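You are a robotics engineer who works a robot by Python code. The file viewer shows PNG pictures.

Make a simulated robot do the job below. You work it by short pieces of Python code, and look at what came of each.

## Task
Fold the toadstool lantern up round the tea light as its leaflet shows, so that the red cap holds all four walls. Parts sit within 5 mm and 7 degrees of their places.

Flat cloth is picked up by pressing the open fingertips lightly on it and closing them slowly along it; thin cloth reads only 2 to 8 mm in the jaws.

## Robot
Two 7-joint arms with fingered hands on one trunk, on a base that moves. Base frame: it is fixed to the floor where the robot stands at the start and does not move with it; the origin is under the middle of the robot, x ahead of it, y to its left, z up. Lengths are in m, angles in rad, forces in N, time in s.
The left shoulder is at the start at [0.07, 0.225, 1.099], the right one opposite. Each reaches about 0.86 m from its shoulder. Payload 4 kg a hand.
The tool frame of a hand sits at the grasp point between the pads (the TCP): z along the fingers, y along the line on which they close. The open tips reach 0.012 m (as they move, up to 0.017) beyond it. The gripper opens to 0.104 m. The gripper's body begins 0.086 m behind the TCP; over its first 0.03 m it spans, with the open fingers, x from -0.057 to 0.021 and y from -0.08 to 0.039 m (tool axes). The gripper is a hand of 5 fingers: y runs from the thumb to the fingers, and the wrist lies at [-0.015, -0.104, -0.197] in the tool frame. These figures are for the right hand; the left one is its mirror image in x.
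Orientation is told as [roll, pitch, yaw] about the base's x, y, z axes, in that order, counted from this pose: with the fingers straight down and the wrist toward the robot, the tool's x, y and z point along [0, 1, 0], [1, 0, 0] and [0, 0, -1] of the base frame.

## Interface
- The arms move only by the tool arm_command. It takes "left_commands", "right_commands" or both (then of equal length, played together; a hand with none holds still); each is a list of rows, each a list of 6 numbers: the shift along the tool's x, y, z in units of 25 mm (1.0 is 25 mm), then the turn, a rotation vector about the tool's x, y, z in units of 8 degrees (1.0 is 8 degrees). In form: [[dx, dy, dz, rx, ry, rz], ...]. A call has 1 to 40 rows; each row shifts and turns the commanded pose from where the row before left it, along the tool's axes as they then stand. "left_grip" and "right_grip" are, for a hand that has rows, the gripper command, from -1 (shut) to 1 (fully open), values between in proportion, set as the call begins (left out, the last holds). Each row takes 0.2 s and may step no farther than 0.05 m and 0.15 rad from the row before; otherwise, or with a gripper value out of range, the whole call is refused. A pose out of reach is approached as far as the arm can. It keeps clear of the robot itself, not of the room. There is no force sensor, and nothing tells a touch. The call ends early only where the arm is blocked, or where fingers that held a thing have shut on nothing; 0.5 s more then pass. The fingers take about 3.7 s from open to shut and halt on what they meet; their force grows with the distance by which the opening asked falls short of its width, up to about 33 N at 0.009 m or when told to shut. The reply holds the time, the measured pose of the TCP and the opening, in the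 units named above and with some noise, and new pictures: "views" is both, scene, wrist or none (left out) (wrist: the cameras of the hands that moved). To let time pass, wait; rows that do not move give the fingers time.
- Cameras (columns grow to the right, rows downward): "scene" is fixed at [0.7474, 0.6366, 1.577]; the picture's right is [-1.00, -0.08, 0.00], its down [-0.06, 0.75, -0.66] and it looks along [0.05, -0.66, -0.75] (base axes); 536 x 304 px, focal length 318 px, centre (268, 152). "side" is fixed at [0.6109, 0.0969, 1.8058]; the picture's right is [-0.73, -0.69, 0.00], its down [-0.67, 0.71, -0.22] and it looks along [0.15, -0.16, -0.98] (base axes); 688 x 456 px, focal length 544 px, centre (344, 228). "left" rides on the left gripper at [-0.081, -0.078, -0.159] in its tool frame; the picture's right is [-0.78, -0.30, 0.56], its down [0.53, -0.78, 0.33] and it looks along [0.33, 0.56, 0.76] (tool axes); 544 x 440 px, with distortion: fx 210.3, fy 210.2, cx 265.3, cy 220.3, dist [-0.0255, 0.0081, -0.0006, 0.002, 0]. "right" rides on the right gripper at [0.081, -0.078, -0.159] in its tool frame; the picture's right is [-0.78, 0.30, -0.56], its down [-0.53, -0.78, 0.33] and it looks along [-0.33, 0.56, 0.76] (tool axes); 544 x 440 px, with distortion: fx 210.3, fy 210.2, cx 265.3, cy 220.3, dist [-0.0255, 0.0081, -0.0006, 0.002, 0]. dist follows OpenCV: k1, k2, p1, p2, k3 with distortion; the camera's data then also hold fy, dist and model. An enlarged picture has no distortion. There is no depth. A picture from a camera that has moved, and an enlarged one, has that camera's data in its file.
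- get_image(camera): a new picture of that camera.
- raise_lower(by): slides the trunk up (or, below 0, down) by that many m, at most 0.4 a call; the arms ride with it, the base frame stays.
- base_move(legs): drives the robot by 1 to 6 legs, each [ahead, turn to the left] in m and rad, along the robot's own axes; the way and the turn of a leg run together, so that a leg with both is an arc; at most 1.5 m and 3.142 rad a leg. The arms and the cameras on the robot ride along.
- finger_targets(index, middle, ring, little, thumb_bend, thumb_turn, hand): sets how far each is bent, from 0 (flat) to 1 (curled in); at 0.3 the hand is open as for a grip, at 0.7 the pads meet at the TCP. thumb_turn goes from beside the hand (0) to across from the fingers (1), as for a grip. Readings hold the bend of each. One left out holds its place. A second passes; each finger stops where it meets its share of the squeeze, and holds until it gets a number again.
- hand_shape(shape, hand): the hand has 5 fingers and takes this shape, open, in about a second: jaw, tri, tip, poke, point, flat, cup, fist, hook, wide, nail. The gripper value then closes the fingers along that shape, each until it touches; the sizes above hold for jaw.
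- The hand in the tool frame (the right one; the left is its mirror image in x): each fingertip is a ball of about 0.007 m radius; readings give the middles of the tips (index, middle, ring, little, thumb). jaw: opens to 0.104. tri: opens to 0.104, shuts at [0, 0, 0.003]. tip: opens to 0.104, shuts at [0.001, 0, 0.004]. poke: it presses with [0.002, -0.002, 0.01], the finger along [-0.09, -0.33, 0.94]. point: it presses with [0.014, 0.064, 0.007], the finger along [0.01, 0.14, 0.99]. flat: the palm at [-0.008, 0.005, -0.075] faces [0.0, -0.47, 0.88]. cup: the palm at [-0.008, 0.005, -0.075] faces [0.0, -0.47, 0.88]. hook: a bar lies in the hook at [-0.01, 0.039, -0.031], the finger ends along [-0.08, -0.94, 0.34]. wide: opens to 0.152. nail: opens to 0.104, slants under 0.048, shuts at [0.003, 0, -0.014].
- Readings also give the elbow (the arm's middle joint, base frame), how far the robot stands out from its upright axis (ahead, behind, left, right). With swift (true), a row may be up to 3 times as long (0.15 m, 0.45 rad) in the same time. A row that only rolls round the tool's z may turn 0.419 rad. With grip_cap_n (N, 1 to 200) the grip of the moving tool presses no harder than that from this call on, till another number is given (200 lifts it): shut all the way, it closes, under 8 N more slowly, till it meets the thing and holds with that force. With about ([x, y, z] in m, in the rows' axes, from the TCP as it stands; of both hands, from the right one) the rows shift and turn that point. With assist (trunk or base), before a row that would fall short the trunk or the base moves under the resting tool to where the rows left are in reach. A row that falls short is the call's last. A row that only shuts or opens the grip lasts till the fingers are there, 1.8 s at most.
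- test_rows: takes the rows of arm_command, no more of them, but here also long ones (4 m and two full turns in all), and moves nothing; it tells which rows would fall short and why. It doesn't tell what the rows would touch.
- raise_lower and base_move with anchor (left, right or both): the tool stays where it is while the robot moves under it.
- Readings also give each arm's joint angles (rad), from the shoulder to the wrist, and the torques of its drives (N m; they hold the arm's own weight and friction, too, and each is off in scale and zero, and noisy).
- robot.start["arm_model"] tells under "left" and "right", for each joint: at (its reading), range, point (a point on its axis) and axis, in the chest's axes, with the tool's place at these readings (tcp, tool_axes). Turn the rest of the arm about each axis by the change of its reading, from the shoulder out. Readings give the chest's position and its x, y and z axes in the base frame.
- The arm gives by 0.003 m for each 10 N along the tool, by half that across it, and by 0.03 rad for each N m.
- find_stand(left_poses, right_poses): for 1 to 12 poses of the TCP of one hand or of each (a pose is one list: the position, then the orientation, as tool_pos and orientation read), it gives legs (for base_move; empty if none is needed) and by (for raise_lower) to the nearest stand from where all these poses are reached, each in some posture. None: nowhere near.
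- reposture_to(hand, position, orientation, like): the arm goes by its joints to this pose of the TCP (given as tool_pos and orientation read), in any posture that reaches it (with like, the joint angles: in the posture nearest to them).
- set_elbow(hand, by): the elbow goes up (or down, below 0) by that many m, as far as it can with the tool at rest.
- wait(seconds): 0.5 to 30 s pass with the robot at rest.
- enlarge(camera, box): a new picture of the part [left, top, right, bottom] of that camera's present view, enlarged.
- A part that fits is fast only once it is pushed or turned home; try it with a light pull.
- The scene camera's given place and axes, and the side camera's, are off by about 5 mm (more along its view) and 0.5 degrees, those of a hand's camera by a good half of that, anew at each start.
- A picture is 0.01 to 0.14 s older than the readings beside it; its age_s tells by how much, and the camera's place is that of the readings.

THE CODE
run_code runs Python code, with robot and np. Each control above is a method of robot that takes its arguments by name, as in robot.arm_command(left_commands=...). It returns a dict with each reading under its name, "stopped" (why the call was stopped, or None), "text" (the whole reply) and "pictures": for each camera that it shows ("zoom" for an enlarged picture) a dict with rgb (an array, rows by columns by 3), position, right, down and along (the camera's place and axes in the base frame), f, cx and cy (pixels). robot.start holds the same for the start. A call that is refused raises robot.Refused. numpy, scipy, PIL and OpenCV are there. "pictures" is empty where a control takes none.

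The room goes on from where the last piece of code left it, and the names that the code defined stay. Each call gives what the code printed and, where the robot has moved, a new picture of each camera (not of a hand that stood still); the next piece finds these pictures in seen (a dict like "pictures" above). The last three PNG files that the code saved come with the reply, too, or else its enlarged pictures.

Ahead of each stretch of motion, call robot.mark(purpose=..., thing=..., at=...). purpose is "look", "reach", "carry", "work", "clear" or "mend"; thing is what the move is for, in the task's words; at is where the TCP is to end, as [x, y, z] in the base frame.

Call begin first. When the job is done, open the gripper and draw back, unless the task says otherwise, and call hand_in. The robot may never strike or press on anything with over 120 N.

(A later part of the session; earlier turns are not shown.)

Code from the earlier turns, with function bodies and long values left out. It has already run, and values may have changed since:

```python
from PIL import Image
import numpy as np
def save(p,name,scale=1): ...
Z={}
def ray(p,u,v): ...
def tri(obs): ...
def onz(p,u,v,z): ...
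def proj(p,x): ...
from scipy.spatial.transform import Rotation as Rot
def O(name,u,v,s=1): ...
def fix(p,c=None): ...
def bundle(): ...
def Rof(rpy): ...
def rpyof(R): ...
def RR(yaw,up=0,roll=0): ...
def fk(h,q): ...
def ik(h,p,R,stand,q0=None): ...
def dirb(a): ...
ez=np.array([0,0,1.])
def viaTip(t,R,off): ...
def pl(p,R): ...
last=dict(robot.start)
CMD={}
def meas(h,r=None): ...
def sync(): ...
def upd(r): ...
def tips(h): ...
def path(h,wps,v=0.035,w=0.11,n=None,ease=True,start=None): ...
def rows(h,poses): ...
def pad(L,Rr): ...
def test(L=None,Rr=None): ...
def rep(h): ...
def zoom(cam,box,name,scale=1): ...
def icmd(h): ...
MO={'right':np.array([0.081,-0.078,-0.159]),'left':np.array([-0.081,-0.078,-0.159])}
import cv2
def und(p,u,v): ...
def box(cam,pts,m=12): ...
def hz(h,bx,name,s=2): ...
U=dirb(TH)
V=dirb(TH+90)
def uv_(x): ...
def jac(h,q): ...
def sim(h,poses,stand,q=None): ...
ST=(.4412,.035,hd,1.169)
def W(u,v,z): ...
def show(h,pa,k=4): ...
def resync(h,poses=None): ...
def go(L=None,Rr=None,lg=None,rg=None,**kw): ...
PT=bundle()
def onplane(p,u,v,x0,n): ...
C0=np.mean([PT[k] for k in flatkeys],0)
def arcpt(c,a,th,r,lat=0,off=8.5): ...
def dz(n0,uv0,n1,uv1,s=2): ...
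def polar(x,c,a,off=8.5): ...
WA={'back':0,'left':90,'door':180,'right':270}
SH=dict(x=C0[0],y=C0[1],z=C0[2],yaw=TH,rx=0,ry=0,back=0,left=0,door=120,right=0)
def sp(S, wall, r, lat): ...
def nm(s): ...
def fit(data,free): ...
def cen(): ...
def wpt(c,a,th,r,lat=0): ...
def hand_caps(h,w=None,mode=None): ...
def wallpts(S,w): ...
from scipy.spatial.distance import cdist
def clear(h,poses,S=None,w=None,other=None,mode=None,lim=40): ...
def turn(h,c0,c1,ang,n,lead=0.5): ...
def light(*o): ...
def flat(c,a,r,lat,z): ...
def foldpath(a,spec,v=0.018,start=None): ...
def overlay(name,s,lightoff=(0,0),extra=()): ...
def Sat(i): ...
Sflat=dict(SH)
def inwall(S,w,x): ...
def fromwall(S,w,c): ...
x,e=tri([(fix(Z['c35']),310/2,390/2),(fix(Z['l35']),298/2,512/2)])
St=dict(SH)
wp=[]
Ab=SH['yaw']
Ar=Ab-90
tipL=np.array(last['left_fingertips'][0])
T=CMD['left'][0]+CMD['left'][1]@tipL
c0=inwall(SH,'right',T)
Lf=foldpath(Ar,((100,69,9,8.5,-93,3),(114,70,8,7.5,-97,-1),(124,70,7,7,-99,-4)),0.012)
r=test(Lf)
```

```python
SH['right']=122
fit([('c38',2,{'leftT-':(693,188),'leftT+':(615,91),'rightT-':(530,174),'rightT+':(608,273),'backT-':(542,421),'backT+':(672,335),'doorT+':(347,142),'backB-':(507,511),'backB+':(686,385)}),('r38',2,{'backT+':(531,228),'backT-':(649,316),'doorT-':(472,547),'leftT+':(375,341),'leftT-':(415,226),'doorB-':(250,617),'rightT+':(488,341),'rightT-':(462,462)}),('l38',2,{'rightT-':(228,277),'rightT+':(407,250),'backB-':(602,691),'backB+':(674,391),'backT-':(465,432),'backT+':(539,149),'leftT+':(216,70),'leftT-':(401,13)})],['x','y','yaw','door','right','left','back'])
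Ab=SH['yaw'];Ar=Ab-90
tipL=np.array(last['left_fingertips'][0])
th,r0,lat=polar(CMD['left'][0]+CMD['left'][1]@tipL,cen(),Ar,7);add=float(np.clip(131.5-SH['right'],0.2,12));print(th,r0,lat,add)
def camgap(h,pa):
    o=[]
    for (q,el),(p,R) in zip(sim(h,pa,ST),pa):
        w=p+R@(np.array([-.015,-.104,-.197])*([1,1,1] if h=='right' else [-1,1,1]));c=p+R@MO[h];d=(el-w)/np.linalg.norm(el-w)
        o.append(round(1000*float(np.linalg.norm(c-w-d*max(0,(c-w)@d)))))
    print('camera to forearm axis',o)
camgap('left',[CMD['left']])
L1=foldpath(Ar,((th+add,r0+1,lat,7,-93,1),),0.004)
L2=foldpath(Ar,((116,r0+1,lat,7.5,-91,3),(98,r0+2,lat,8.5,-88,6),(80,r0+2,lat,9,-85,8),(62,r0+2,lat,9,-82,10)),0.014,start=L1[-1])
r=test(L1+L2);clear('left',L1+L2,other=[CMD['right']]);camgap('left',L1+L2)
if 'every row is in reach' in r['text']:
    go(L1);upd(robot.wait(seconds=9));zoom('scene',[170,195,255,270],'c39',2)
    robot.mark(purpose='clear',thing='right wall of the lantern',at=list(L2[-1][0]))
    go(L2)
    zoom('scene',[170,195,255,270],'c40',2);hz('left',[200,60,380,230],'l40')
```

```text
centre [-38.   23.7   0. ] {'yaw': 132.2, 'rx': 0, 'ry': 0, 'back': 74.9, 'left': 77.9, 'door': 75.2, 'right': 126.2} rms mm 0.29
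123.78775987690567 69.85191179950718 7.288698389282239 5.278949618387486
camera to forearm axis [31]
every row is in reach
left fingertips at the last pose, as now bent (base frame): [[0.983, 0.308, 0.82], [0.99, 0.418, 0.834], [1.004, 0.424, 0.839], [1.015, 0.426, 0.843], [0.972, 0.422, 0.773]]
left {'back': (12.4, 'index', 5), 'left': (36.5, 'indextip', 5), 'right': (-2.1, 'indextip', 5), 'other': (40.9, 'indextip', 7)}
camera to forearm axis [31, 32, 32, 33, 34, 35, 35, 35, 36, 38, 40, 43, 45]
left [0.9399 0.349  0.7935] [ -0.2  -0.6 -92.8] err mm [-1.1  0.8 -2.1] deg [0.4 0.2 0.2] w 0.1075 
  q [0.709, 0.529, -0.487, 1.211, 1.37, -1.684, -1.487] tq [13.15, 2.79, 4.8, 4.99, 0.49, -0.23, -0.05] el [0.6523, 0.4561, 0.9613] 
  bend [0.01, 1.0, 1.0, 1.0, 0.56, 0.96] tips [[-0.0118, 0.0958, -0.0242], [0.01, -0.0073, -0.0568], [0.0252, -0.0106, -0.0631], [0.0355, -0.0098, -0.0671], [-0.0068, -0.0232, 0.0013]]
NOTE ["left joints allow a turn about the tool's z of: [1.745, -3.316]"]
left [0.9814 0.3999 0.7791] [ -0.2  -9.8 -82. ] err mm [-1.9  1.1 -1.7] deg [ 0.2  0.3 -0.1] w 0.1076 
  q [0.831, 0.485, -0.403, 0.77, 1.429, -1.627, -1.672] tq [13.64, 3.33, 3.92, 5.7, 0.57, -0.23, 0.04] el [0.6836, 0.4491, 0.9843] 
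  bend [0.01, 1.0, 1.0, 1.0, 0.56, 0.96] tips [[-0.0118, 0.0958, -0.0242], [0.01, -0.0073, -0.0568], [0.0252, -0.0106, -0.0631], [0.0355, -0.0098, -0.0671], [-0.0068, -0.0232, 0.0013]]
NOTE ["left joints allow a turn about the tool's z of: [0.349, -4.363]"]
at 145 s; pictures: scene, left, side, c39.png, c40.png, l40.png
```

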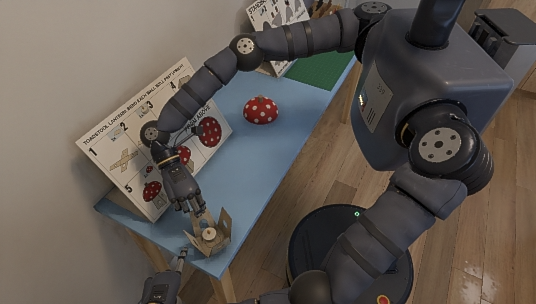

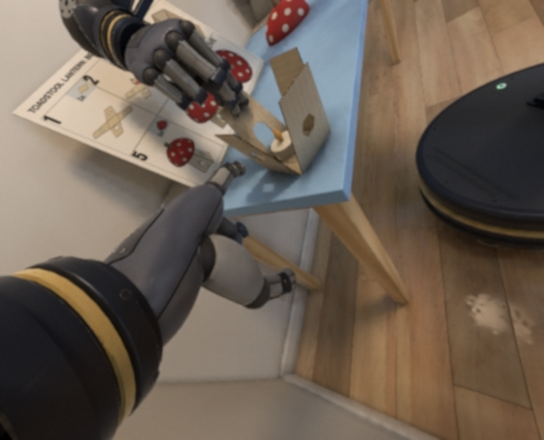

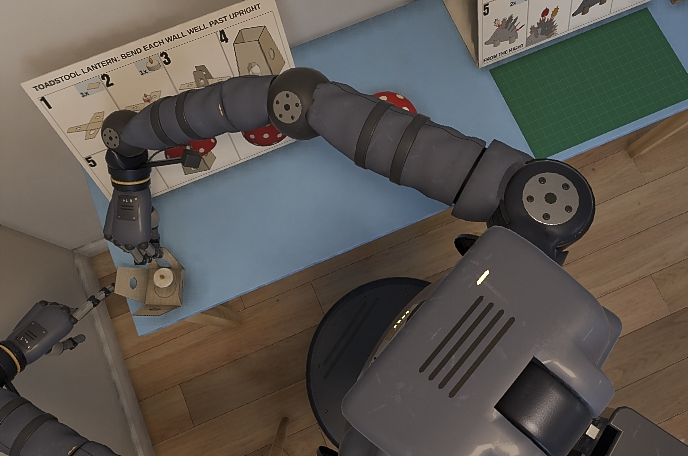

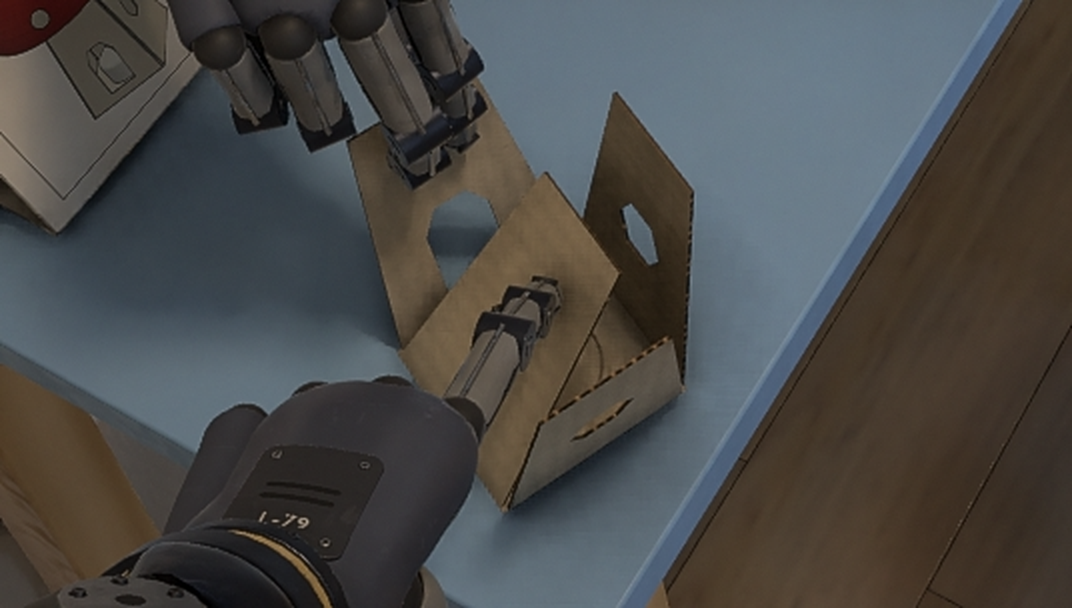

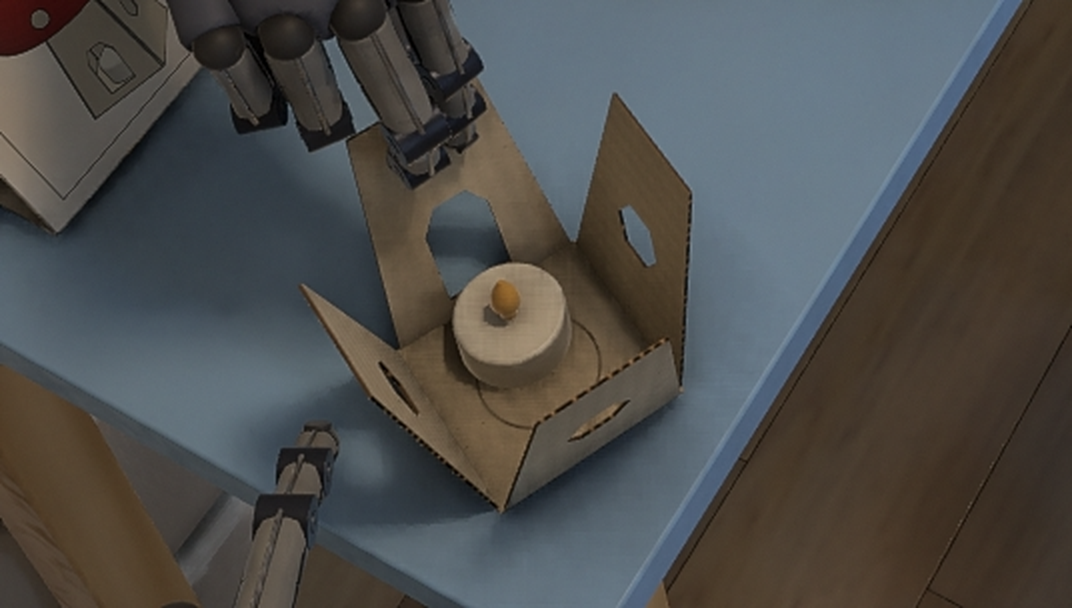

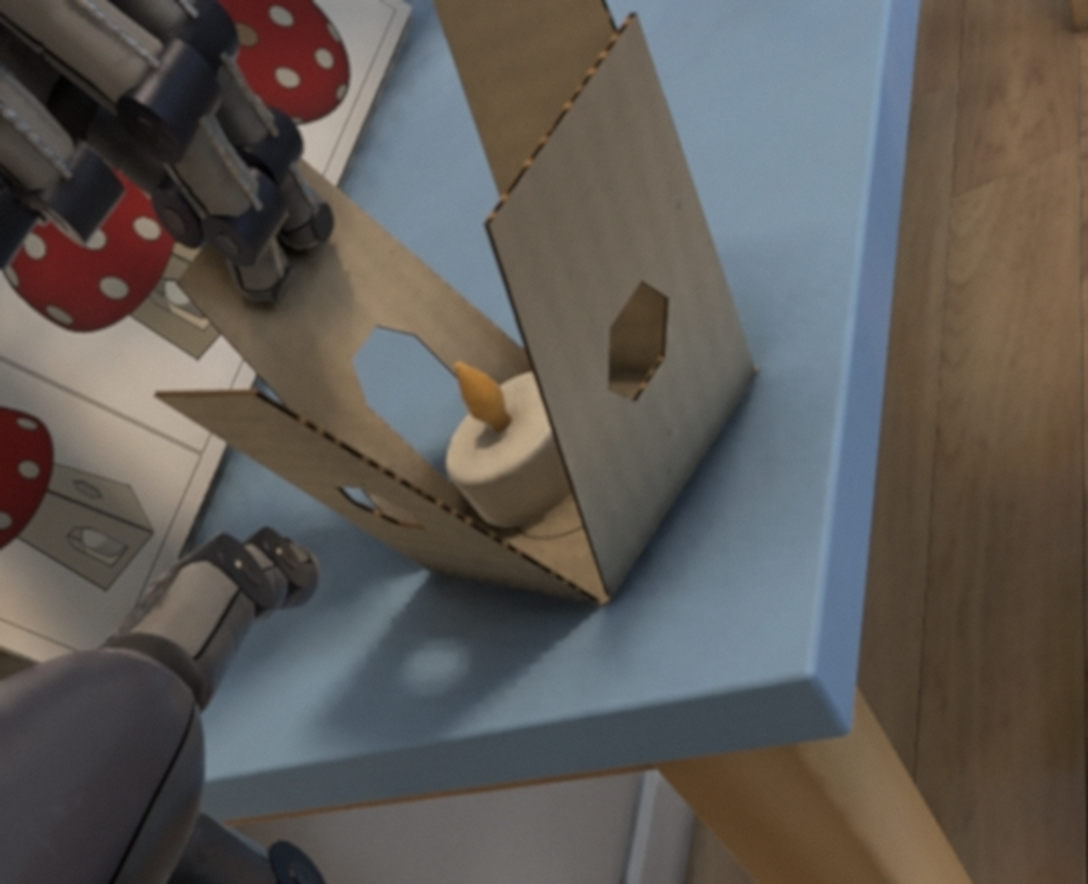

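```python
SH['right']=75
fit([('c40',2,{'leftT-':(691,191),'leftT+':(615,93),'rightT-':(301,284),'rightT+':(371,397),'backT-':(536,423),'backT+':(668,338),'doorT+':(346,141),'backB-':(502,511),'backB+':(683,388)}),('l40',2,{'rightT-':(156,393),'rightT+':(257,391),'backB-':(605,602),'backB+':(756,372),'backT-':(487,222),'backT+':(633,14)})],['x','y','yaw','door','right','left','back'])
light(('c40',2,502,282),('l40',2,457,364))
Ab=SH['yaw']
lc=cen()+(-15.0*dirb(Ab)-0.3*dirb(Ab+90))/1000
fd=np.array([0,.785,.62])
def RL(yaw,up,roll): return RR(yaw,up)@Rot.from_rotvec(fd/np.linalg.norm(fd)*np.radians(roll)).as_matrix()
pt=lc+0.0145*dirb(112)+0.0225*ez
for yaw,up,roll in((-92,-5,25),(-92,-5,-25),(-88,-5,25),(-88,-10,30),(-96,-5,30),(-90,0,30)):
    R=RL(yaw,up,roll);pa=path('left',[viaTip(pt+dirb(yaw+180)*0.075+0.06*ez,R,tipL),viaTip(pt+0.006*ez,R,tipL),viaTip(pt,R,tipL),viaTip(pt+.015*dirb(Ab),R,tipL)],v=0.012)
    print(yaw,up,roll);clear('left',pa,other=[CMD['right']]);camgap('left',pa)
```

```text
centre [-37.4  24.5   0. ] {'yaw': 131.6, 'rx': 0, 'ry': 0, 'back': 74.9, 'left': 77.7, 'door': 75.0, 'right': 76.4} rms mm 0.28
light: to back -13.9 to left -0.3 z 41.5 [0.0003 0.0003]
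-92 -5 25
left {'back': (2.1, 'index', 18), 'left': (37.6, 'indextip', 18), 'door': (32.0, 'indextip', 16), 'right': (-9.2, 'palm', 16), 'table': (18.3, 'indextip', 16), 'other': (38.5, 'palm', 15)}
camera to forearm axis [45, 45, 45, 46, 48, 51, 55, 57, 57, 57, 56, 57, 57, 58, 60, 61, 62, 62, 62]
-92 -5 -25
left {'back': (1.8, 'index', 20), 'left': (38.2, 'indextip', 18), 'door': (31.9, 'indextip', 18), 'right': (-2.1, 'palm', 17), 'table': (17.8, 'indextip', 18), 'other': (50.8, 'indextip', 15)}
camera to forearm axis [42, 39, 36, 33, 31, 30, 30, 32, 33, 34, 36, 39, 42, 44, 46, 48, 49, 49, 49, 48, 48]
-88 -5 25
left {'back': (-0.2, 'index', 18), 'left': (37.6, 'indextip', 18), 'door': (32.1, 'indextip', 16), 'right': (-6.9, 'palm', 16), 'table': (18.3, 'indextip', 16), 'other': (42.8, 'palm', 15)}
camera to forearm axis [45, 45, 44, 45, 46, 49, 52, 54, 53, 54, 54, 55, 56, 57, 58, 60, 61, 61, 61]
-88 -10 30
left {'back': (1.8, 'index', 19), 'left': (37.4, 'indextip', 18), 'door': (32.0, 'indextip', 17), 'right': (-8.3, 'middle_c', 16), 'table': (18.3, 'indextip', 17), 'other': (31.8, 'palm', 16)}
camera to forearm axis [45, 44, 44, 45, 46, 47, 50, 54, 56, 55, 55, 55, 56, 57, 58, 59, 61, 62, 62, 62]
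-96 -5 30
left {'back': (4.6, 'index', 20), 'left': (37.5, 'indextip', 20), 'door': (32.3, 'indextip', 18), 'right': (-9.6, 'palm', 18), 'table': (18.3, 'indextip', 18), 'other': (31.1, 'palm', 16)}
camera to forearm axis [46, 46, 47, 48, 51, 54, 58, 62, 67, 67, 67, 66, 66, 65, 66, 66, 67, 69, 70, 69, 69]
-90 0 30
left {'back': (-0.6, 'index', 19), 'left': (37.6, 'indextip', 19), 'door': (32.4, 'indextip', 17), 'right': (-5.7, 'palm', 18), 'table': (18.3, 'indextip', 17), 'other': (44.4, 'palm', 15)}
camera to forearm axis [46, 46, 47, 49, 51, 55, 59, 64, 65, 64, 64, 64, 65, 65, 66, 68, 69, 70, 70, 70]
at 145 s; pictures: none, as the robot has not moved
```

```python
lc=cen()+(-14.8*dirb(Ab)-0.3*dirb(Ab+90))/1000
def wp_holes(w):
    P=wallpts(SH,w);o=sp(SH,w,0,0);er=(sp(SH,w,1,0)-o)*1e3;el=(sp(SH,w,0,1)-o)*1e3;r=(P-o)@er*1e3;l=abs((P-o)@el*1e3)
    if w=='door':
        keep=~((r>8)&(r<49.6)&(l<11.6)&(l<11.6-(r-39)*0.6))
        edge=[sp(SH,w,a,b) for a,b in [(8,x) for x in np.linspace(-11.6,11.6,9)]+[(y,s*11.6) for y in np.linspace(8,39,10) for s in(-1,1)]+[(49.6,x) for x in(-5,0,5)]+[(44,8.5),(44,-8.5)]]
        return np.r_[P[keep],edge]
    return P
from scipy.spatial import cKDTree
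tree=cKDTree(np.concatenate([wp_holes(w) for w in WA]))
def gap(model,poses):
    N,P,Rd=model;b=(9,'')
    for p,R in poses:
        X=p+P@R.T;d=tree.query(X)[0]-Rd;dd=X-C0
        e=np.stack([-.1045-dd@U,dd@V-.1,dd[:,2]+.0015],1);d=np.minimum(d,np.linalg.norm(np.maximum(e,0),axis=1)+np.minimum(e.max(1),0)-Rd+0.003)
        j=d.argmin()
        if d[j]<b[0]: b=(d[j],N[j])
    return round(float(b[0])*1000,1),str(b[1])
ML=hand_caps('left');res=[]
for yaw in list(range(-115,-70,5))+list(range(-30,20,5)):
  for up in range(-30,25,8):
    for roll in range(-45,61,15):
      for ca in(100,132,160):
        R=RL(yaw,up,roll);pt=lc+0.0145*dirb(ca)+0.0225*ez
        res.append((gap(ML,[viaTip(pt,R,tipL),viaTip(pt+.015*dirb(Ab),R,tipL)]),yaw,up,roll,ca))
res.sort(reverse=True);print([r for r in res if r[1]<-60][:5]);print([r for r in res if r[1]>-60][:8])
MR=hand_caps('right',w=0.02);res=[]
for yaw in range(-20,150,8):
  for up in range(-30,31,10):
    for roll in range(-40,41,10):
        R=RR(yaw,up,roll);pt=lc+0.028*ez;o=np.array([0,0,.004])
        res.append((gap(MR,[viaTip(pt,R,o),viaTip(pt+.015*dirb(Ab),R,o)]),yaw,up,roll))
res.sort(reverse=True);print(res[:8])
MP=hand_caps('right',mode='point');res=[];tipR=tipL*[-1,1,1]
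for yaw in range(110,140,5):
  for up in range(-30,11,5):
    for hh in(12,14,16):
        R=RR(yaw,up);pt=lc-0.026*dirb(Ab)+hh/1000*ez
        res.append((gap(MP,[viaTip(pt+.007*dirb(Ab),R,tipR),viaTip(pt+.015*dirb(Ab),R,tipR)]),yaw,up,hh))
res.sort(reverse=True);print(res[:5])
```

```text
[((3.0, 'index'), -90, -6, -45, 100), ((2.6, 'middle_c'), -95, -30, 60, 160), ((1.9, 'middle_c'), -90, -30, 60, 160), ((1.7, 'little_c'), -100, -30, 60, 160), ((1.6, 'middle_c'), -85, -30, 60, 160)]
[((1.5, 'index'), -5, -6, -45, 160), ((0.6, 'index'), 0, -6, -30, 160), ((0.3, 'index'), 0, -6, -45, 160), ((0.0, 'palm'), 0, -14, -45, 160), ((-0.1, 'palm'), 5, -6, -30, 132), ((-0.2, 'palm'), 5, -6, -45, 132), ((-0.2, 'palm'), 0, -6, -45, 132), ((-0.2, 'little_c'), -30, -30, 45, 100)]
[((2.5, 'little_c'), 84, 0, -10), ((0.8, 'thumb'), 108, 0, -20), ((0.8, 'little_c'), 92, 0, -10), ((-0.2, 'little_c'), 100, 0, -10), ((-0.3, 'palm'), 36, 0, -30), ((-0.3, 'little_c'), 76, 0, -10), ((-0.3, 'little_c'), 20, 10, -20), ((-0.8, 'thenar'), 44, 0, -20)]
[((-1.2, 'index'), 135, -10, 12), ((-1.2, 'index'), 125, -10, 12), ((-1.3, 'thumbtip'), 135, -5, 16), ((-1.3, 'thumbtip'), 130, -5, 16), ((-1.3, 'thumbtip'), 125, -5, 16)]
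at 145 s; pictures: none, as the robot has not moved
```

```python
def flamegap(model,p,R,l):
    N,P,Rd=model;X=p+P@R.T;hs=np.array([18,22,26,30,33,36,39.5])/1e3;rs=np.array([2.8,4,4.5,4,3,1.8,.5])/1e3
    F=l+hs[:,None]*ez;D=cdist(X,F)-rs-Rd[:,None];i,j=np.unravel_index(D.argmin(),D.shape);n=F[j]-X[i]
    return D[i,j],np.degrees(np.arctan2(n[1],n[0]))%360,np.degrees(np.arctan2(n[2],np.hypot(*n[:2])))
res=[]
for yaw in list(range(-120,30,6)):
  for up in range(-30,31,10):
    for roll in range(-45,61,15):
      R=RL(yaw,up,roll)
      for hh in(.030,.035):
        for ca in(-20,0,20):
            pt=lc-0.0105*dirb(Ab+ca)+hh*ez
            g=gap(ML,[viaTip(pt-.003*dirb(Ab),R,tipL),viaTip(pt+.015*dirb(Ab),R,tipL)])
            if g[0]>0:
                f=flamegap(ML,*viaTip(pt,R,tipL),lc)
                if abs(f[1]-Ab)<28: res.append((g,yaw,up,roll,hh,ca,round(f[0]*1e3,1),round(f[1]-Ab),round(f[2])))
res.sort(reverse=True)
for r in [r for r in res if r[1]<-50][:10]+[r for r in res if r[1]>-50][:6]: print(r)
res=[]
N,P,Rd=MP;k=np.array([not n.startswith('thumb') for n in N]);MP2=(N[k],P[k],np.where(N[k]=='index',.008,Rd[k]))
for yaw in (122,127,132):
  for up in range(-20,11,5):
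    for hh in(14,16,18):
        R=RR(yaw,up);pt=lc-0.026*dirb(Ab)+hh/1000*ez
        res.append((gap(MP2,[viaTip(pt+.007*dirb(Ab),R,tipR),viaTip(pt+.015*dirb(Ab),R,tipR)]),yaw,up,hh))
res.sort(reverse=True);print(res[:5])
```

```text
((10.2, 'ring_c'), -114, -30, 60, 0.035, 20, np.float64(0.8), 16, -17)
((10.2, 'little_c'), -108, -30, 60, 0.035, 0, np.float64(1.1), -4, -17)
((9.9, 'middle_c'), -120, -30, 45, 0.035, 0, np.float64(1.2), -3, -16)
((8.6, 'palm'), -120, -20, 60, 0.035, 0, np.float64(0.9), -3, -17)
((8.5, 'middle_c'), -102, -30, 60, 0.035, -20, np.float64(1.4), -23, -16)
((8.5, 'little_c'), -108, -30, 60, 0.035, -20, np.float64(1.3), -23, -16)
((8.1, 'ring_c'), -120, -20, 60, 0.035, -20, np.float64(1.1), -23, -17)
((8.1, 'ring_c'), -120, -30, 45, 0.035, -20, np.float64(1.4), -23, -16)
((7.7, 'ring_c'), -114, -30, 60, 0.035, 0, np.float64(1.1), -4, -17)
((7.7, 'middle_c'), -120, -30, 45, 0.035, 20, np.float64(1.0), 16, -17)
((11.8, 'indextip'), 6, -30, 60, 0.035, 0, np.float64(1.5), 2, -16)
((11.1, 'indextip'), 6, -30, 60, 0.035, -20, np.float64(1.4), -17, -16)
((11.1, 'indextip'), 0, -30, 60, 0.035, -20, np.float64(1.4), -17, -16)
((11.0, 'thumbtip'), 12, -30, 60, 0.035, -20, np.float64(1.3), -17, -16)
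((10.5, 'indextip'), 12, -30, 60, 0.035, 20, np.float64(1.6), 21, -16)
((10.4, 'thumbtip'), 12, -30, 60, 0.035, 0, np.float64(1.5), 2, -16)
[((3.6, 'index'), 127, 10, 18), ((3.3, 'index'), 127, 5, 18), ((2.9, 'indextip'), 127, 5, 16), ((2.9, 'indextip'), 127, 0, 16), ((2.8, 'indextip'), 127, 10, 16)]
at 145 s; pictures: none, as the robot has not moved
```

```python
res=[];pt=lc-0.0105*dirb(Ab)+.035*ez;Rc=CMD['left'][1]
for yaw in range(-110,30,8):
  for up in range(-56,1,8):
    for roll in range(-40,41,8):
        R=RR(yaw,up,roll);g=gap(ML,[viaTip(pt-.003*dirb(Ab),R,tipL),viaTip(pt+.015*dirb(Ab),R,tipL)])
        if g[0]>5:
            f=flamegap(ML,*viaTip(pt,R,tipL),lc)
            if abs(f[1]-Ab)<28: res.append((round(np.degrees(Rot.from_matrix(Rc.T@R).magnitude())),g,yaw,up,roll,round(f[0]*1e3,1),round(f[1]-Ab)))
res.sort();print(len(res))
for r in res[:8]+[r for r in res if r[1][0]>10][:10]:
    P_=viaTip(pt,RR(*r[2:5]),tipL);pa=path('left',[(P_[0]+.07*ez,P_[1]),P_]);o=sim('left',pa,ST)
    print(r,'q6',round(min(a[5] for a,b in o),2),o[-1][0].round(2))
```

```text
240
(52, (5.9, 'little_c'), -70, -32, 32, np.float64(0.5), -13) q6 -1.69 [ 0.65  0.62 -0.79  1.91  0.61 -1.52 -0.86]
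(54, (5.9, 'little_c'), -62, -32, 32, np.float64(0.8), -18) q6 -1.75 [ 0.65  0.61 -0.82  1.93  0.55 -1.59 -0.69]
(55, (7.0, 'ring_c'), -78, -40, 24, np.float64(1.7), -1) q6 -1.82 [ 0.8   0.55 -0.89  1.77  0.69 -1.67 -0.93]
(55, (7.1, 'little_c'), -70, -40, 24, np.float64(1.7), 0) q6 -1.87 [ 0.8   0.54 -0.9   1.79  0.66 -1.72 -0.78]
(56, (5.8, 'ring_c'), -86, -40, 24, np.float64(1.7), -1) q6 -1.78 [ 0.8   0.55 -0.87  1.75  0.72 -1.63 -1.09]
(56, (6.5, 'little_c'), -62, -40, 24, np.float64(1.7), 1) q6 -1.93 [ 0.8   0.53 -0.91  1.8   0.64 -1.77 -0.63]
(56, (7.5, 'little_c'), -54, -32, 32, np.float64(1.1), -8) q6 -1.83 [ 0.66  0.59 -0.85  1.95  0.5  -1.66 -0.53]
(57, (10.1, 'ring_c'), -78, -32, 40, np.float64(-0.4), -14) q6 -1.62 [ 0.57  0.66 -0.73  1.94  0.6  -1.37 -1.09]
(57, (10.1, 'ring_c'), -78, -32, 40, np.float64(-0.4), -14) q6 -1.62 [ 0.57  0.66 -0.73  1.94  0.6  -1.37 -1.09]
(57, (11.2, 'little_c'), -70, -32, 40, np.float64(-0.0), -21) q6 -1.62 [ 0.58  0.65 -0.78  1.98  0.51 -1.44 -0.91]
(58, (10.4, 'middle_c'), -62, -32, 40, np.float64(0.4), -26) q6 -1.69 [ 0.6   0.64 -0.83  2.    0.44 -1.52 -0.74]
(58, (11.6, 'little_c'), -78, -40, 32, np.float64(1.4), -5) q6 -1.75 [ 0.75  0.58 -0.88  1.86  0.61 -1.59 -0.99]
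(58, (11.6, 'little_c'), -70, -40, 32, np.float64(1.5), -6) q6 -1.81 [ 0.76  0.57 -0.9   1.87  0.57 -1.65 -0.83]
(59, (12.0, 'indextip'), -62, -40, 32, np.float64(1.7), 0) q6 -1.88 [ 0.77  0.56 -0.93  1.88  0.54 -1.72 -0.68]
(60, (10.9, 'ring_c'), -86, -40, 32, np.float64(1.3), -4) q6 -1.7 [ 0.74  0.59 -0.85  1.84  0.66 -1.54 -1.15]
(62, (10.1, 'ring_c'), -94, -40, 32, np.float64(1.2), -2) q6 -1.66 [ 0.74  0.59 -0.83  1.81  0.71 -1.49 -1.32]
(62, (11.4, 'little_c'), -78, -48, 24, np.float64(1.8), -1) q6 -1.92 [ 0.89  0.49 -1.    1.74  0.63 -1.78 -0.9 ]
(62, (11.4, 'little_c'), -70, -48, 24, np.float64(1.8), 0) q6 -1.98 [ 0.89  0.48 -1.01  1.73  0.62 -1.83 -0.76]
at 145 s; pictures: none, as the robot has not moved
```

```python
bl=PT['leafBL'];upv=PT['leafTL']-bl;upv-=V*(upv@V);upv/=np.linalg.norm(upv);rt=-V
def rect(name,x0,x1,y0,y1,ppm=6):
    q=fix(Z[name]);xs=np.arange(x0*ppm,x1*ppm)/ppm/1e3;ys=np.arange(y1*ppm,y0*ppm,-1)/ppm/1e3
    X=bl+xs[None,:,None]*rt+ys[:,None,None]*upv-q['position'];zz=X@q['along']
    return cv2.remap(np.asarray(q['rgb']).astype(np.uint8),(q['cx']+q['f']*(X@q['right'])/zz).astype('f'),(q['cy']+q['f']*(X@q['down'])/zz).astype('f'),cv2.INTER_CUBIC)
Image.fromarray(rect('s_above',250,425,0,140)).save('lf_above.png')
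Z['c0']=dict(Z['s_flat']);f=544*456/120;Z['c0'].update(rgb=np.array(Image.open('c.png')),f=f,cx=344-(165-344)*456/120,cy=228-(160-228)*456/120)
Image.fromarray(rect('c0',100,275,0,140)).save('lf_final.png')
for k in('spF','spL','spFL','spO1','spO2'): d=PT[k]-PT['knob'];print(k,np.degrees(np.arctan2(d[1],d[0])).round(1),(np.hypot(*d[:2])*1e3).round(1),((PT[k][2]-C0[2])*1e3+1.5).round(1))
```

```text
spF 148.4 35.8 47.6
spL 58.8 35.8 47.6
spFL 103.5 51.4 37.2
spO1 126.4 65.0 16.9
spO2 171.2 65.0 16.8
at 145 s; pictures: lf_above.png, lf_final.png
```

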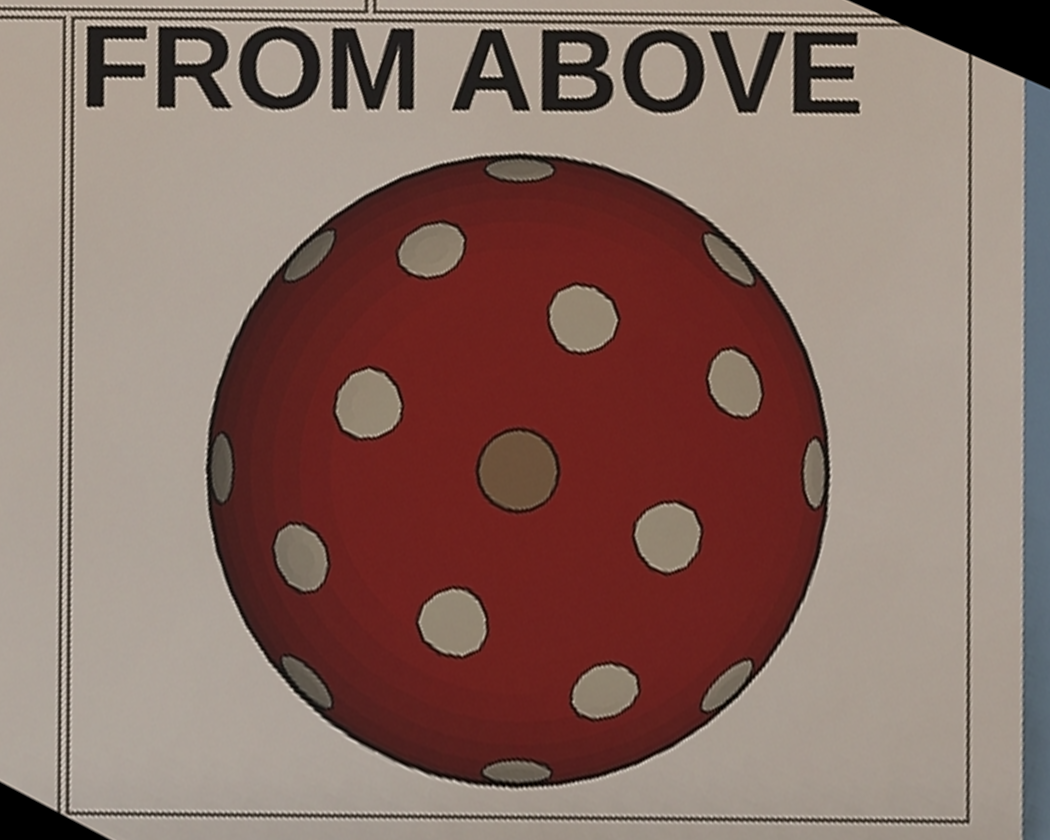

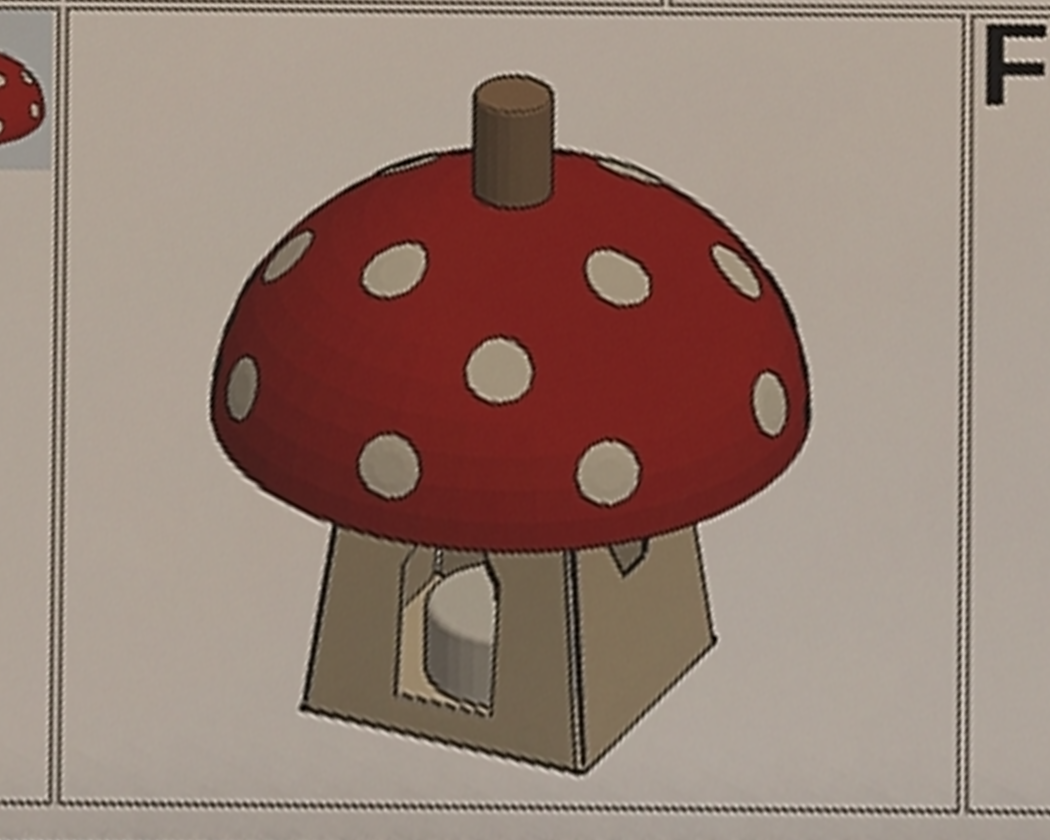

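```python
KN=PT['knob'].copy();p,R=CMD['right'];Rn=RR(-68,-40,32)
Ra=path('right',[(p-R[:,2]*0.035,R),([.94,.05,.90],RR(90,8)),([.87,-.19,.895],RR(45,2)),(KN+[0,0,.035],RR(25))])
La=path('left',[viaTip(flat(cen(),Ab-90,88,12,105),RR(-79,0,8),tipL),viaTip(flat(cen(),Ab-90,50,5,122),RR(-73,-22,20),tipL),viaTip(flat(cen(),Ab+180,18,0,108),Rn,tipL)],n=len(Ra)-3)
La=[CMD['left']]*3+La
r=test(La,Ra);clear('right',Ra,w=0.04,other=La,lim=70);clear('left',La);show('right',Ra);camgap('left',La);camgap('right',Ra)
```

```text
every row is in reach
left fingertips at the last pose, as now bent (base frame): [[0.944, 0.238, 0.869], [0.926, 0.288, 0.965], [0.937, 0.286, 0.977], [0.946, 0.283, 0.984], [0.922, 0.342, 0.93]]
right fingertips at the last pose, as now bent (base frame): [[0.853, -0.275, 0.871], [0.861, -0.29, 0.871], [0.858, -0.31, 0.939], [0.862, -0.321, 0.944], [0.846, -0.288, 0.872]]
right {'left': (43.0, 'indextip', 0), 'door': (20.3, 'middletip', 0), 'right': (43.9, 'middletip', 0), 'leaflet': (59.6, 'wrist', 0), 'other': (76.9, 'middletip', 0)}
left {'door': (37.4, 'indextip', 22), 'right': (19.3, 'indextip', 2)}
   right [ 1.52 -0.04 -2.22  0.68 -0.07  1.24  1.28] [ 0.865 -0.096  1.142]
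   right [ 1.71  0.19 -2.25  1.14 -0.06  0.9   1.42] [ 0.874 -0.17   1.202]
   right [ 1.96  0.48 -2.43  1.7  -0.06  0.42  1.6 ] [ 0.847 -0.271  1.268]
   right [ 2.24  0.73 -2.76  2.1  -0.04  0.06  1.71] [ 0.784 -0.356  1.31 ]
   right [ 2.65  0.94 -3.29  2.32 -0.03 -0.12  1.72] [ 0.695 -0.423  1.33 ]
   right [ 2.96  1.02 -3.72  2.34 -0.03 -0.19  1.76] [ 0.637 -0.452  1.327]
   right [ 3.04  1.04 -3.84  2.33 -0.03 -0.22  1.78] [ 0.623 -0.458  1.323]
camera to forearm axis [46, 46, 46, 45, 44, 44, 45, 46, 48, 50, 52, 54, 57, 59, 62, 63, 64, 65, 66, 67, 67, 68, 68]
camera to forearm axis [75, 74, 80, 87, 93, 98, 103, 105, 106, 106, 106, 106, 106, 106, 106, 106, 106, 106, 106, 106, 106, 106, 106]
at 145 s; pictures: scene, side
```

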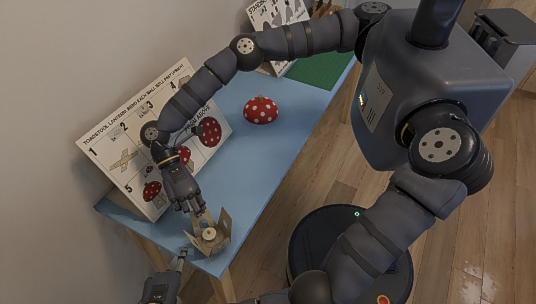

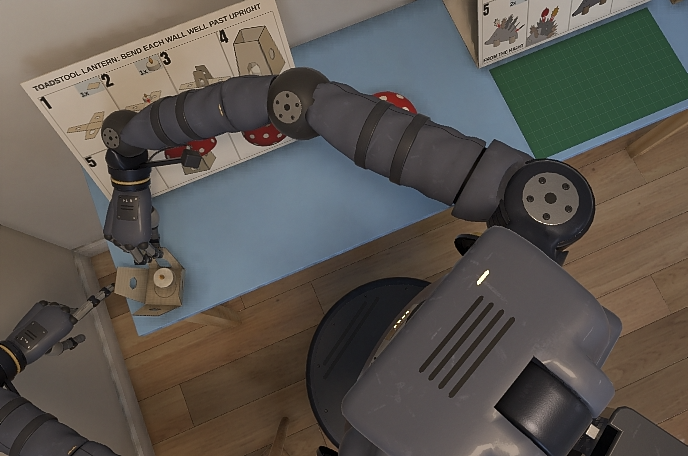

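```python
robot.mark(purpose='clear',thing='door wall of the lantern',at=list(p-R[:,2]*0.035))
go(Rr=[CMD['right']],rg=0.04)
robot.mark(purpose='reach',thing='red cap',at=list(KN-[0,0,.007]))
go(La,Ra)
hz('right',[130,130,380,370],'r41');zoom('scene',[170,195,255,270],'c41',2);hz('left',[170,110,340,260],'l41')
```

```text
right [0.9695 0.2074 0.8422] [  0.  -15.9 128.6] err mm [-0.3  0.4 -1.9] deg [-0.1 -0.   0.1] w 0.0378 
  q [1.489, -0.051, -2.22, 0.665, -0.079, 1.218, 1.262] tq [19.9, -0.08, 4.95, -2.83, 0.78, 0.3, -0.05] el [0.8667, -0.0922, 1.1338] 
  bend [0.54, 0.54, 0.95, 0.96, 0.56, 1.0] tips [[0.0078, 0.0272, 0.0042], [-0.0082, 0.027, 0.0048], [-0.0245, -0.0071, -0.0554], [-0.0371, -0.0093, -0.0613], [-0.0002, -0.0281, 0.0029]]
NOTE ["right joints allow a turn about the tool's z of: [2.967, -0.175]"]
left [0.9343 0.3224 0.9176] [ 31.7  40.  -68.1] err mm [-0.9 -0.7 -3.1] deg [-0.   0.2  0. ] w 0.1075 
  q [0.84, 0.564, -0.813, 1.967, 0.653, -1.852, -0.81] tq [11.09, 1.43, 6.33, 3.45, -0.43, 0.08, -0.03] el [0.67, 0.463, 0.9912] 
  bend [0.01, 1.0, 1.0, 1.0, 0.56, 0.96] tips [[-0.0118, 0.0958, -0.0242], [0.01, -0.0073, -0.0568], [0.0252, -0.0106, -0.0631], [0.0355, -0.0098, -0.0671], [-0.0068, -0.0232, 0.0013]]
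right [ 0.8498 -0.2845  0.8743] [-0.4 -0.1 25.3] err mm [-1.5 -0.  -0.2] deg [-0.3 -0.3  0.3] w 0.038 
  q [-0.326, 0.534, 0.632, 2.335, -2.175, 1.567, 2.894] tq [3.15, 8.9, 4.04, 4.04, 0.04, -0.76, 0.0] el [0.5029, -0.3658, 0.899] 
  bend [0.54, 0.54, 0.95, 0.96, 0.56, 1.0] tips [[0.0078, 0.0272, 0.0042], [-0.0082, 0.027, 0.0048], [-0.0245, -0.0071, -0.0554], [-0.0371, -0.0093, -0.0613], [0.0008, -0.0282, 0.004]]
NOTE ["left joints allow a turn about the tool's z of: [3.142, -3.142]", "right joints allow a turn about the tool's z of: [0.524, -6.283]"]
at 154 s; pictures: scene, right, left, side, r41.png, c41.png, l41.png
```

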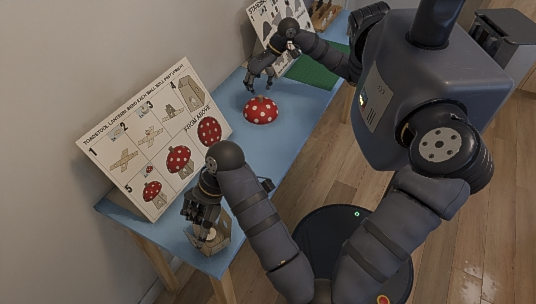

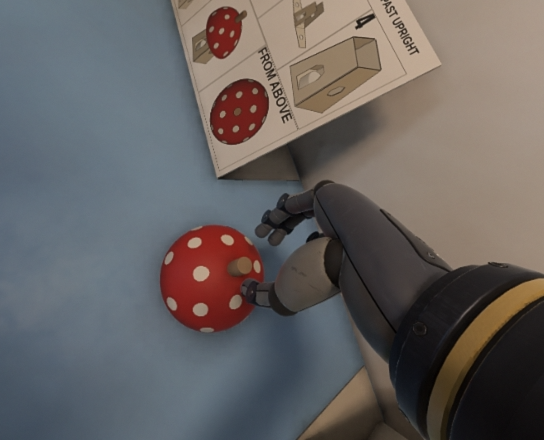

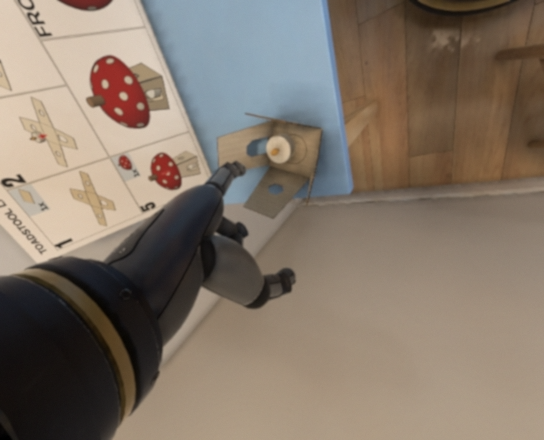

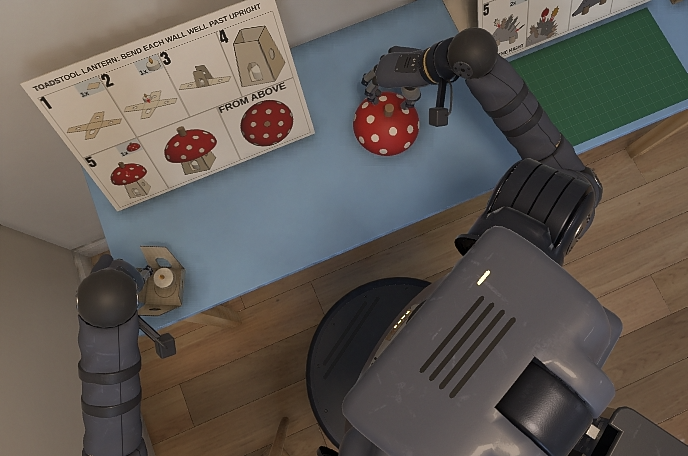

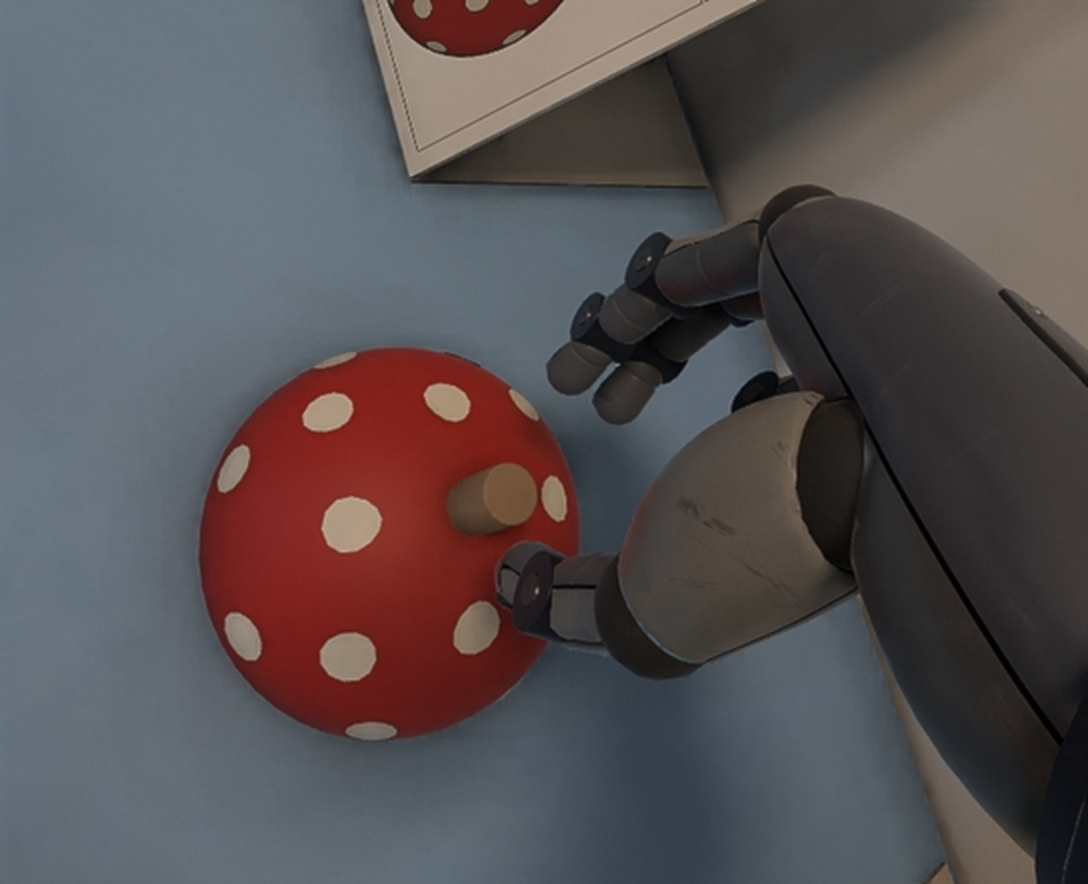

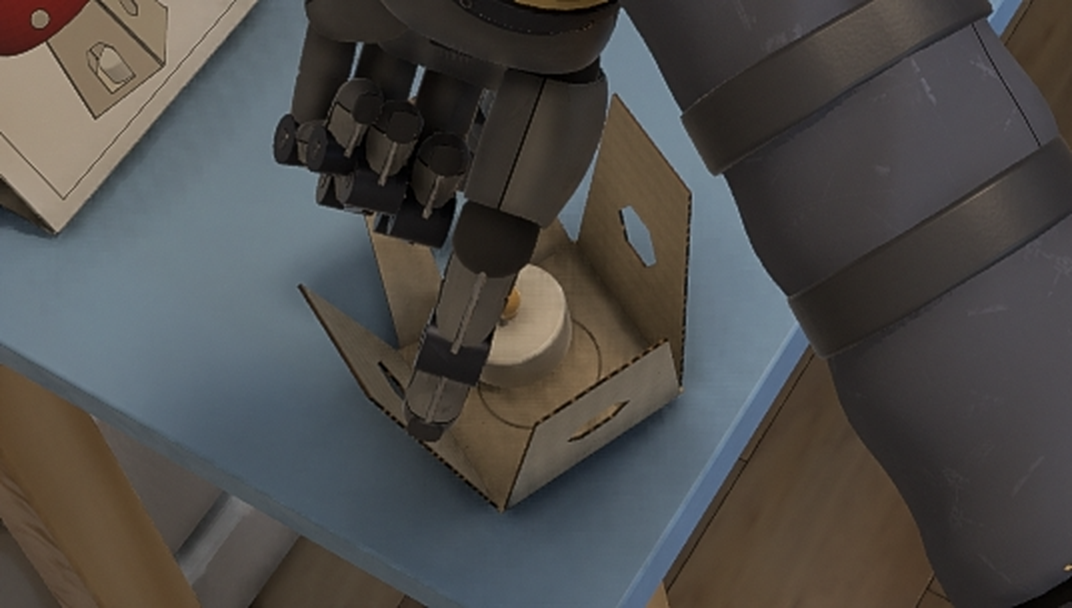

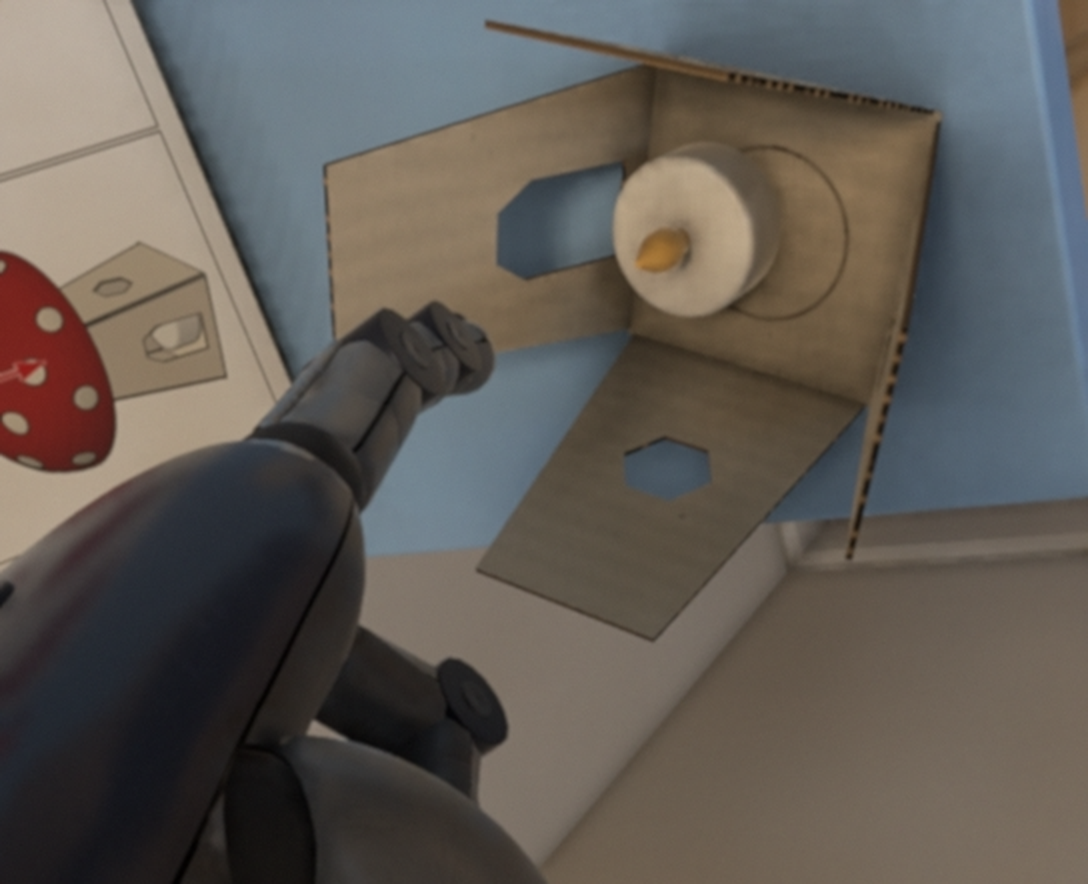

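```python
for h in('left','right'): a=icmd(h);print(h,a-CMD[h][0]);CMD[h]=(a,CMD[h][1])
fit([('c41',2,{'leftT-':(691,191),'leftT+':(614,93),'rightT-':(300,285),'rightT+':(371,398),'backT-':(535,424),'backT+':(667,339),'backB-':(502,511),'backB+':(683,388)}),('l41',2,{'rightT-':(477,570),'rightT+':(654,639),'backT-':(849,560),'leftT+':(485,23),'leftT-':(728,76),'doorT-':(325,164),'backB+':(939,117)})],['x','y','yaw','door','right','left','back'])
q=fix(Z['l41'])
ring=np.mean([onz(q,u/2,v/2,C0[2]) for u,v in[(772,146),(768,320)]],0);fl=onz(q,638/2,264/2,C0[2]+.0395);print((ring-cen())*1e3,(fl-lc)*1e3)
kn=onz(fix(Z['r41']),510/2,495/2,KN[2]);print(kn-KN)
Ab=SH['yaw']
La=path('left',[viaTip(lc-.0155*dirb(Ab)+.065*ez,Rn,tipL),viaTip(lc-.015*dirb(Ab)+.035*ez,Rn,tipL)],v=0.016)
Ra=path('right',[((kn+KN)/2-[0,0,.0062],RR(25))],n=len(La))
r=test(La,Ra);clear('left',La)
robot.mark(purpose='mend',thing='tea light',at=list(La[-1][0]+.019*dirb(Ab)))
if 'every row is in reach' in r['text']:
    go(La,Ra)
    hz('right',[170,170,350,350],'r42');zoom('side',[120,235,200,325],'s42',1.5);hz('left',[190,120,310,220],'l42')
```

```text
left [-0.0003  0.0002 -0.0014]
right [ 0.0007 -0.0009  0.0008]
centre [-37.4  24.5   0. ] {'yaw': 131.5, 'rx': 0, 'ry': 0, 'back': 74.9, 'left': 77.9, 'door': 73.7, 'right': 76.1} rms mm 0.3
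[-0.4379 -1.3898  0.    ] [-0.0222 -2.425  39.5   ]
[ 0.0022 -0.0014  0.    ]
every row is in reach
left fingertips at the last pose, as now bent (base frame): [[0.952, 0.229, 0.797], [0.934, 0.279, 0.893], [0.945, 0.277, 0.905], [0.954, 0.275, 0.912], [0.93, 0.333, 0.859]]
right fingertips at the last pose, as now bent (base frame): [[0.873, -0.267, 0.829], [0.88, -0.281, 0.829], [0.856, -0.311, 0.888], [0.86, -0.322, 0.895], [0.827, -0.297, 0.829]]
left {'back': (20.7, 'thumbtip', 5), 'left': (28.1, 'palm', 5), 'door': (7.4, 'indextip', 5), 'right': (11.9, 'little_c', 5), 'table': (30.7, 'indextip', 5)}
left [0.9421 0.3123 0.8468] [ 31.7  40.  -68.1] err mm [-1.2 -2.1 -0.9] deg [-0.   0.2  0. ] w 0.1077 
  q [0.744, 0.545, -0.895, 1.871, 0.539, -1.684, -0.803] tq [10.77, 1.74, 6.26, 4.65, -0.45, 0.04, 0.0] el [0.6541, 0.4551, 0.9651] 
  bend [0.01, 1.0, 1.0, 1.0, 0.56, 0.96] tips [[-0.0118, 0.0958, -0.0242], [0.01, -0.0073, -0.0568], [0.0252, -0.0106, -0.0631], [0.0355, -0.0098, -0.0671], [-0.0068, -0.0232, 0.0013]]
right [ 0.8535 -0.2847  0.8339] [-0.4 -0.1 25.3] err mm [1.1 0.5 0.6] deg [-0.3 -0.3  0.3] w 0.038 
  q [-0.367, 0.469, 0.581, 2.271, -2.241, 1.466, 2.806] tq [1.89, 7.5, 4.3, 4.9, 0.14, -0.73, -0.05] el [0.4864, -0.345, 0.8945] 
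  bend [0.54, 0.54, 0.95, 0.96, 0.56, 1.0] tips [[0.0078, 0.0272, 0.0042], [-0.0082, 0.027, 0.0048], [-0.0245, -0.0071, -0.0554], [-0.0371, -0.0093, -0.0613], [0.0008, -0.0282, 0.004]]
NOTE ["left joints allow a turn about the tool's z of: [2.967, -2.967]", "right joints allow a turn about the tool's z of: [0.524, -6.283]"]
at 156 s; pictures: scene, right, left, side, r42.png, s42.png, l42.png
```

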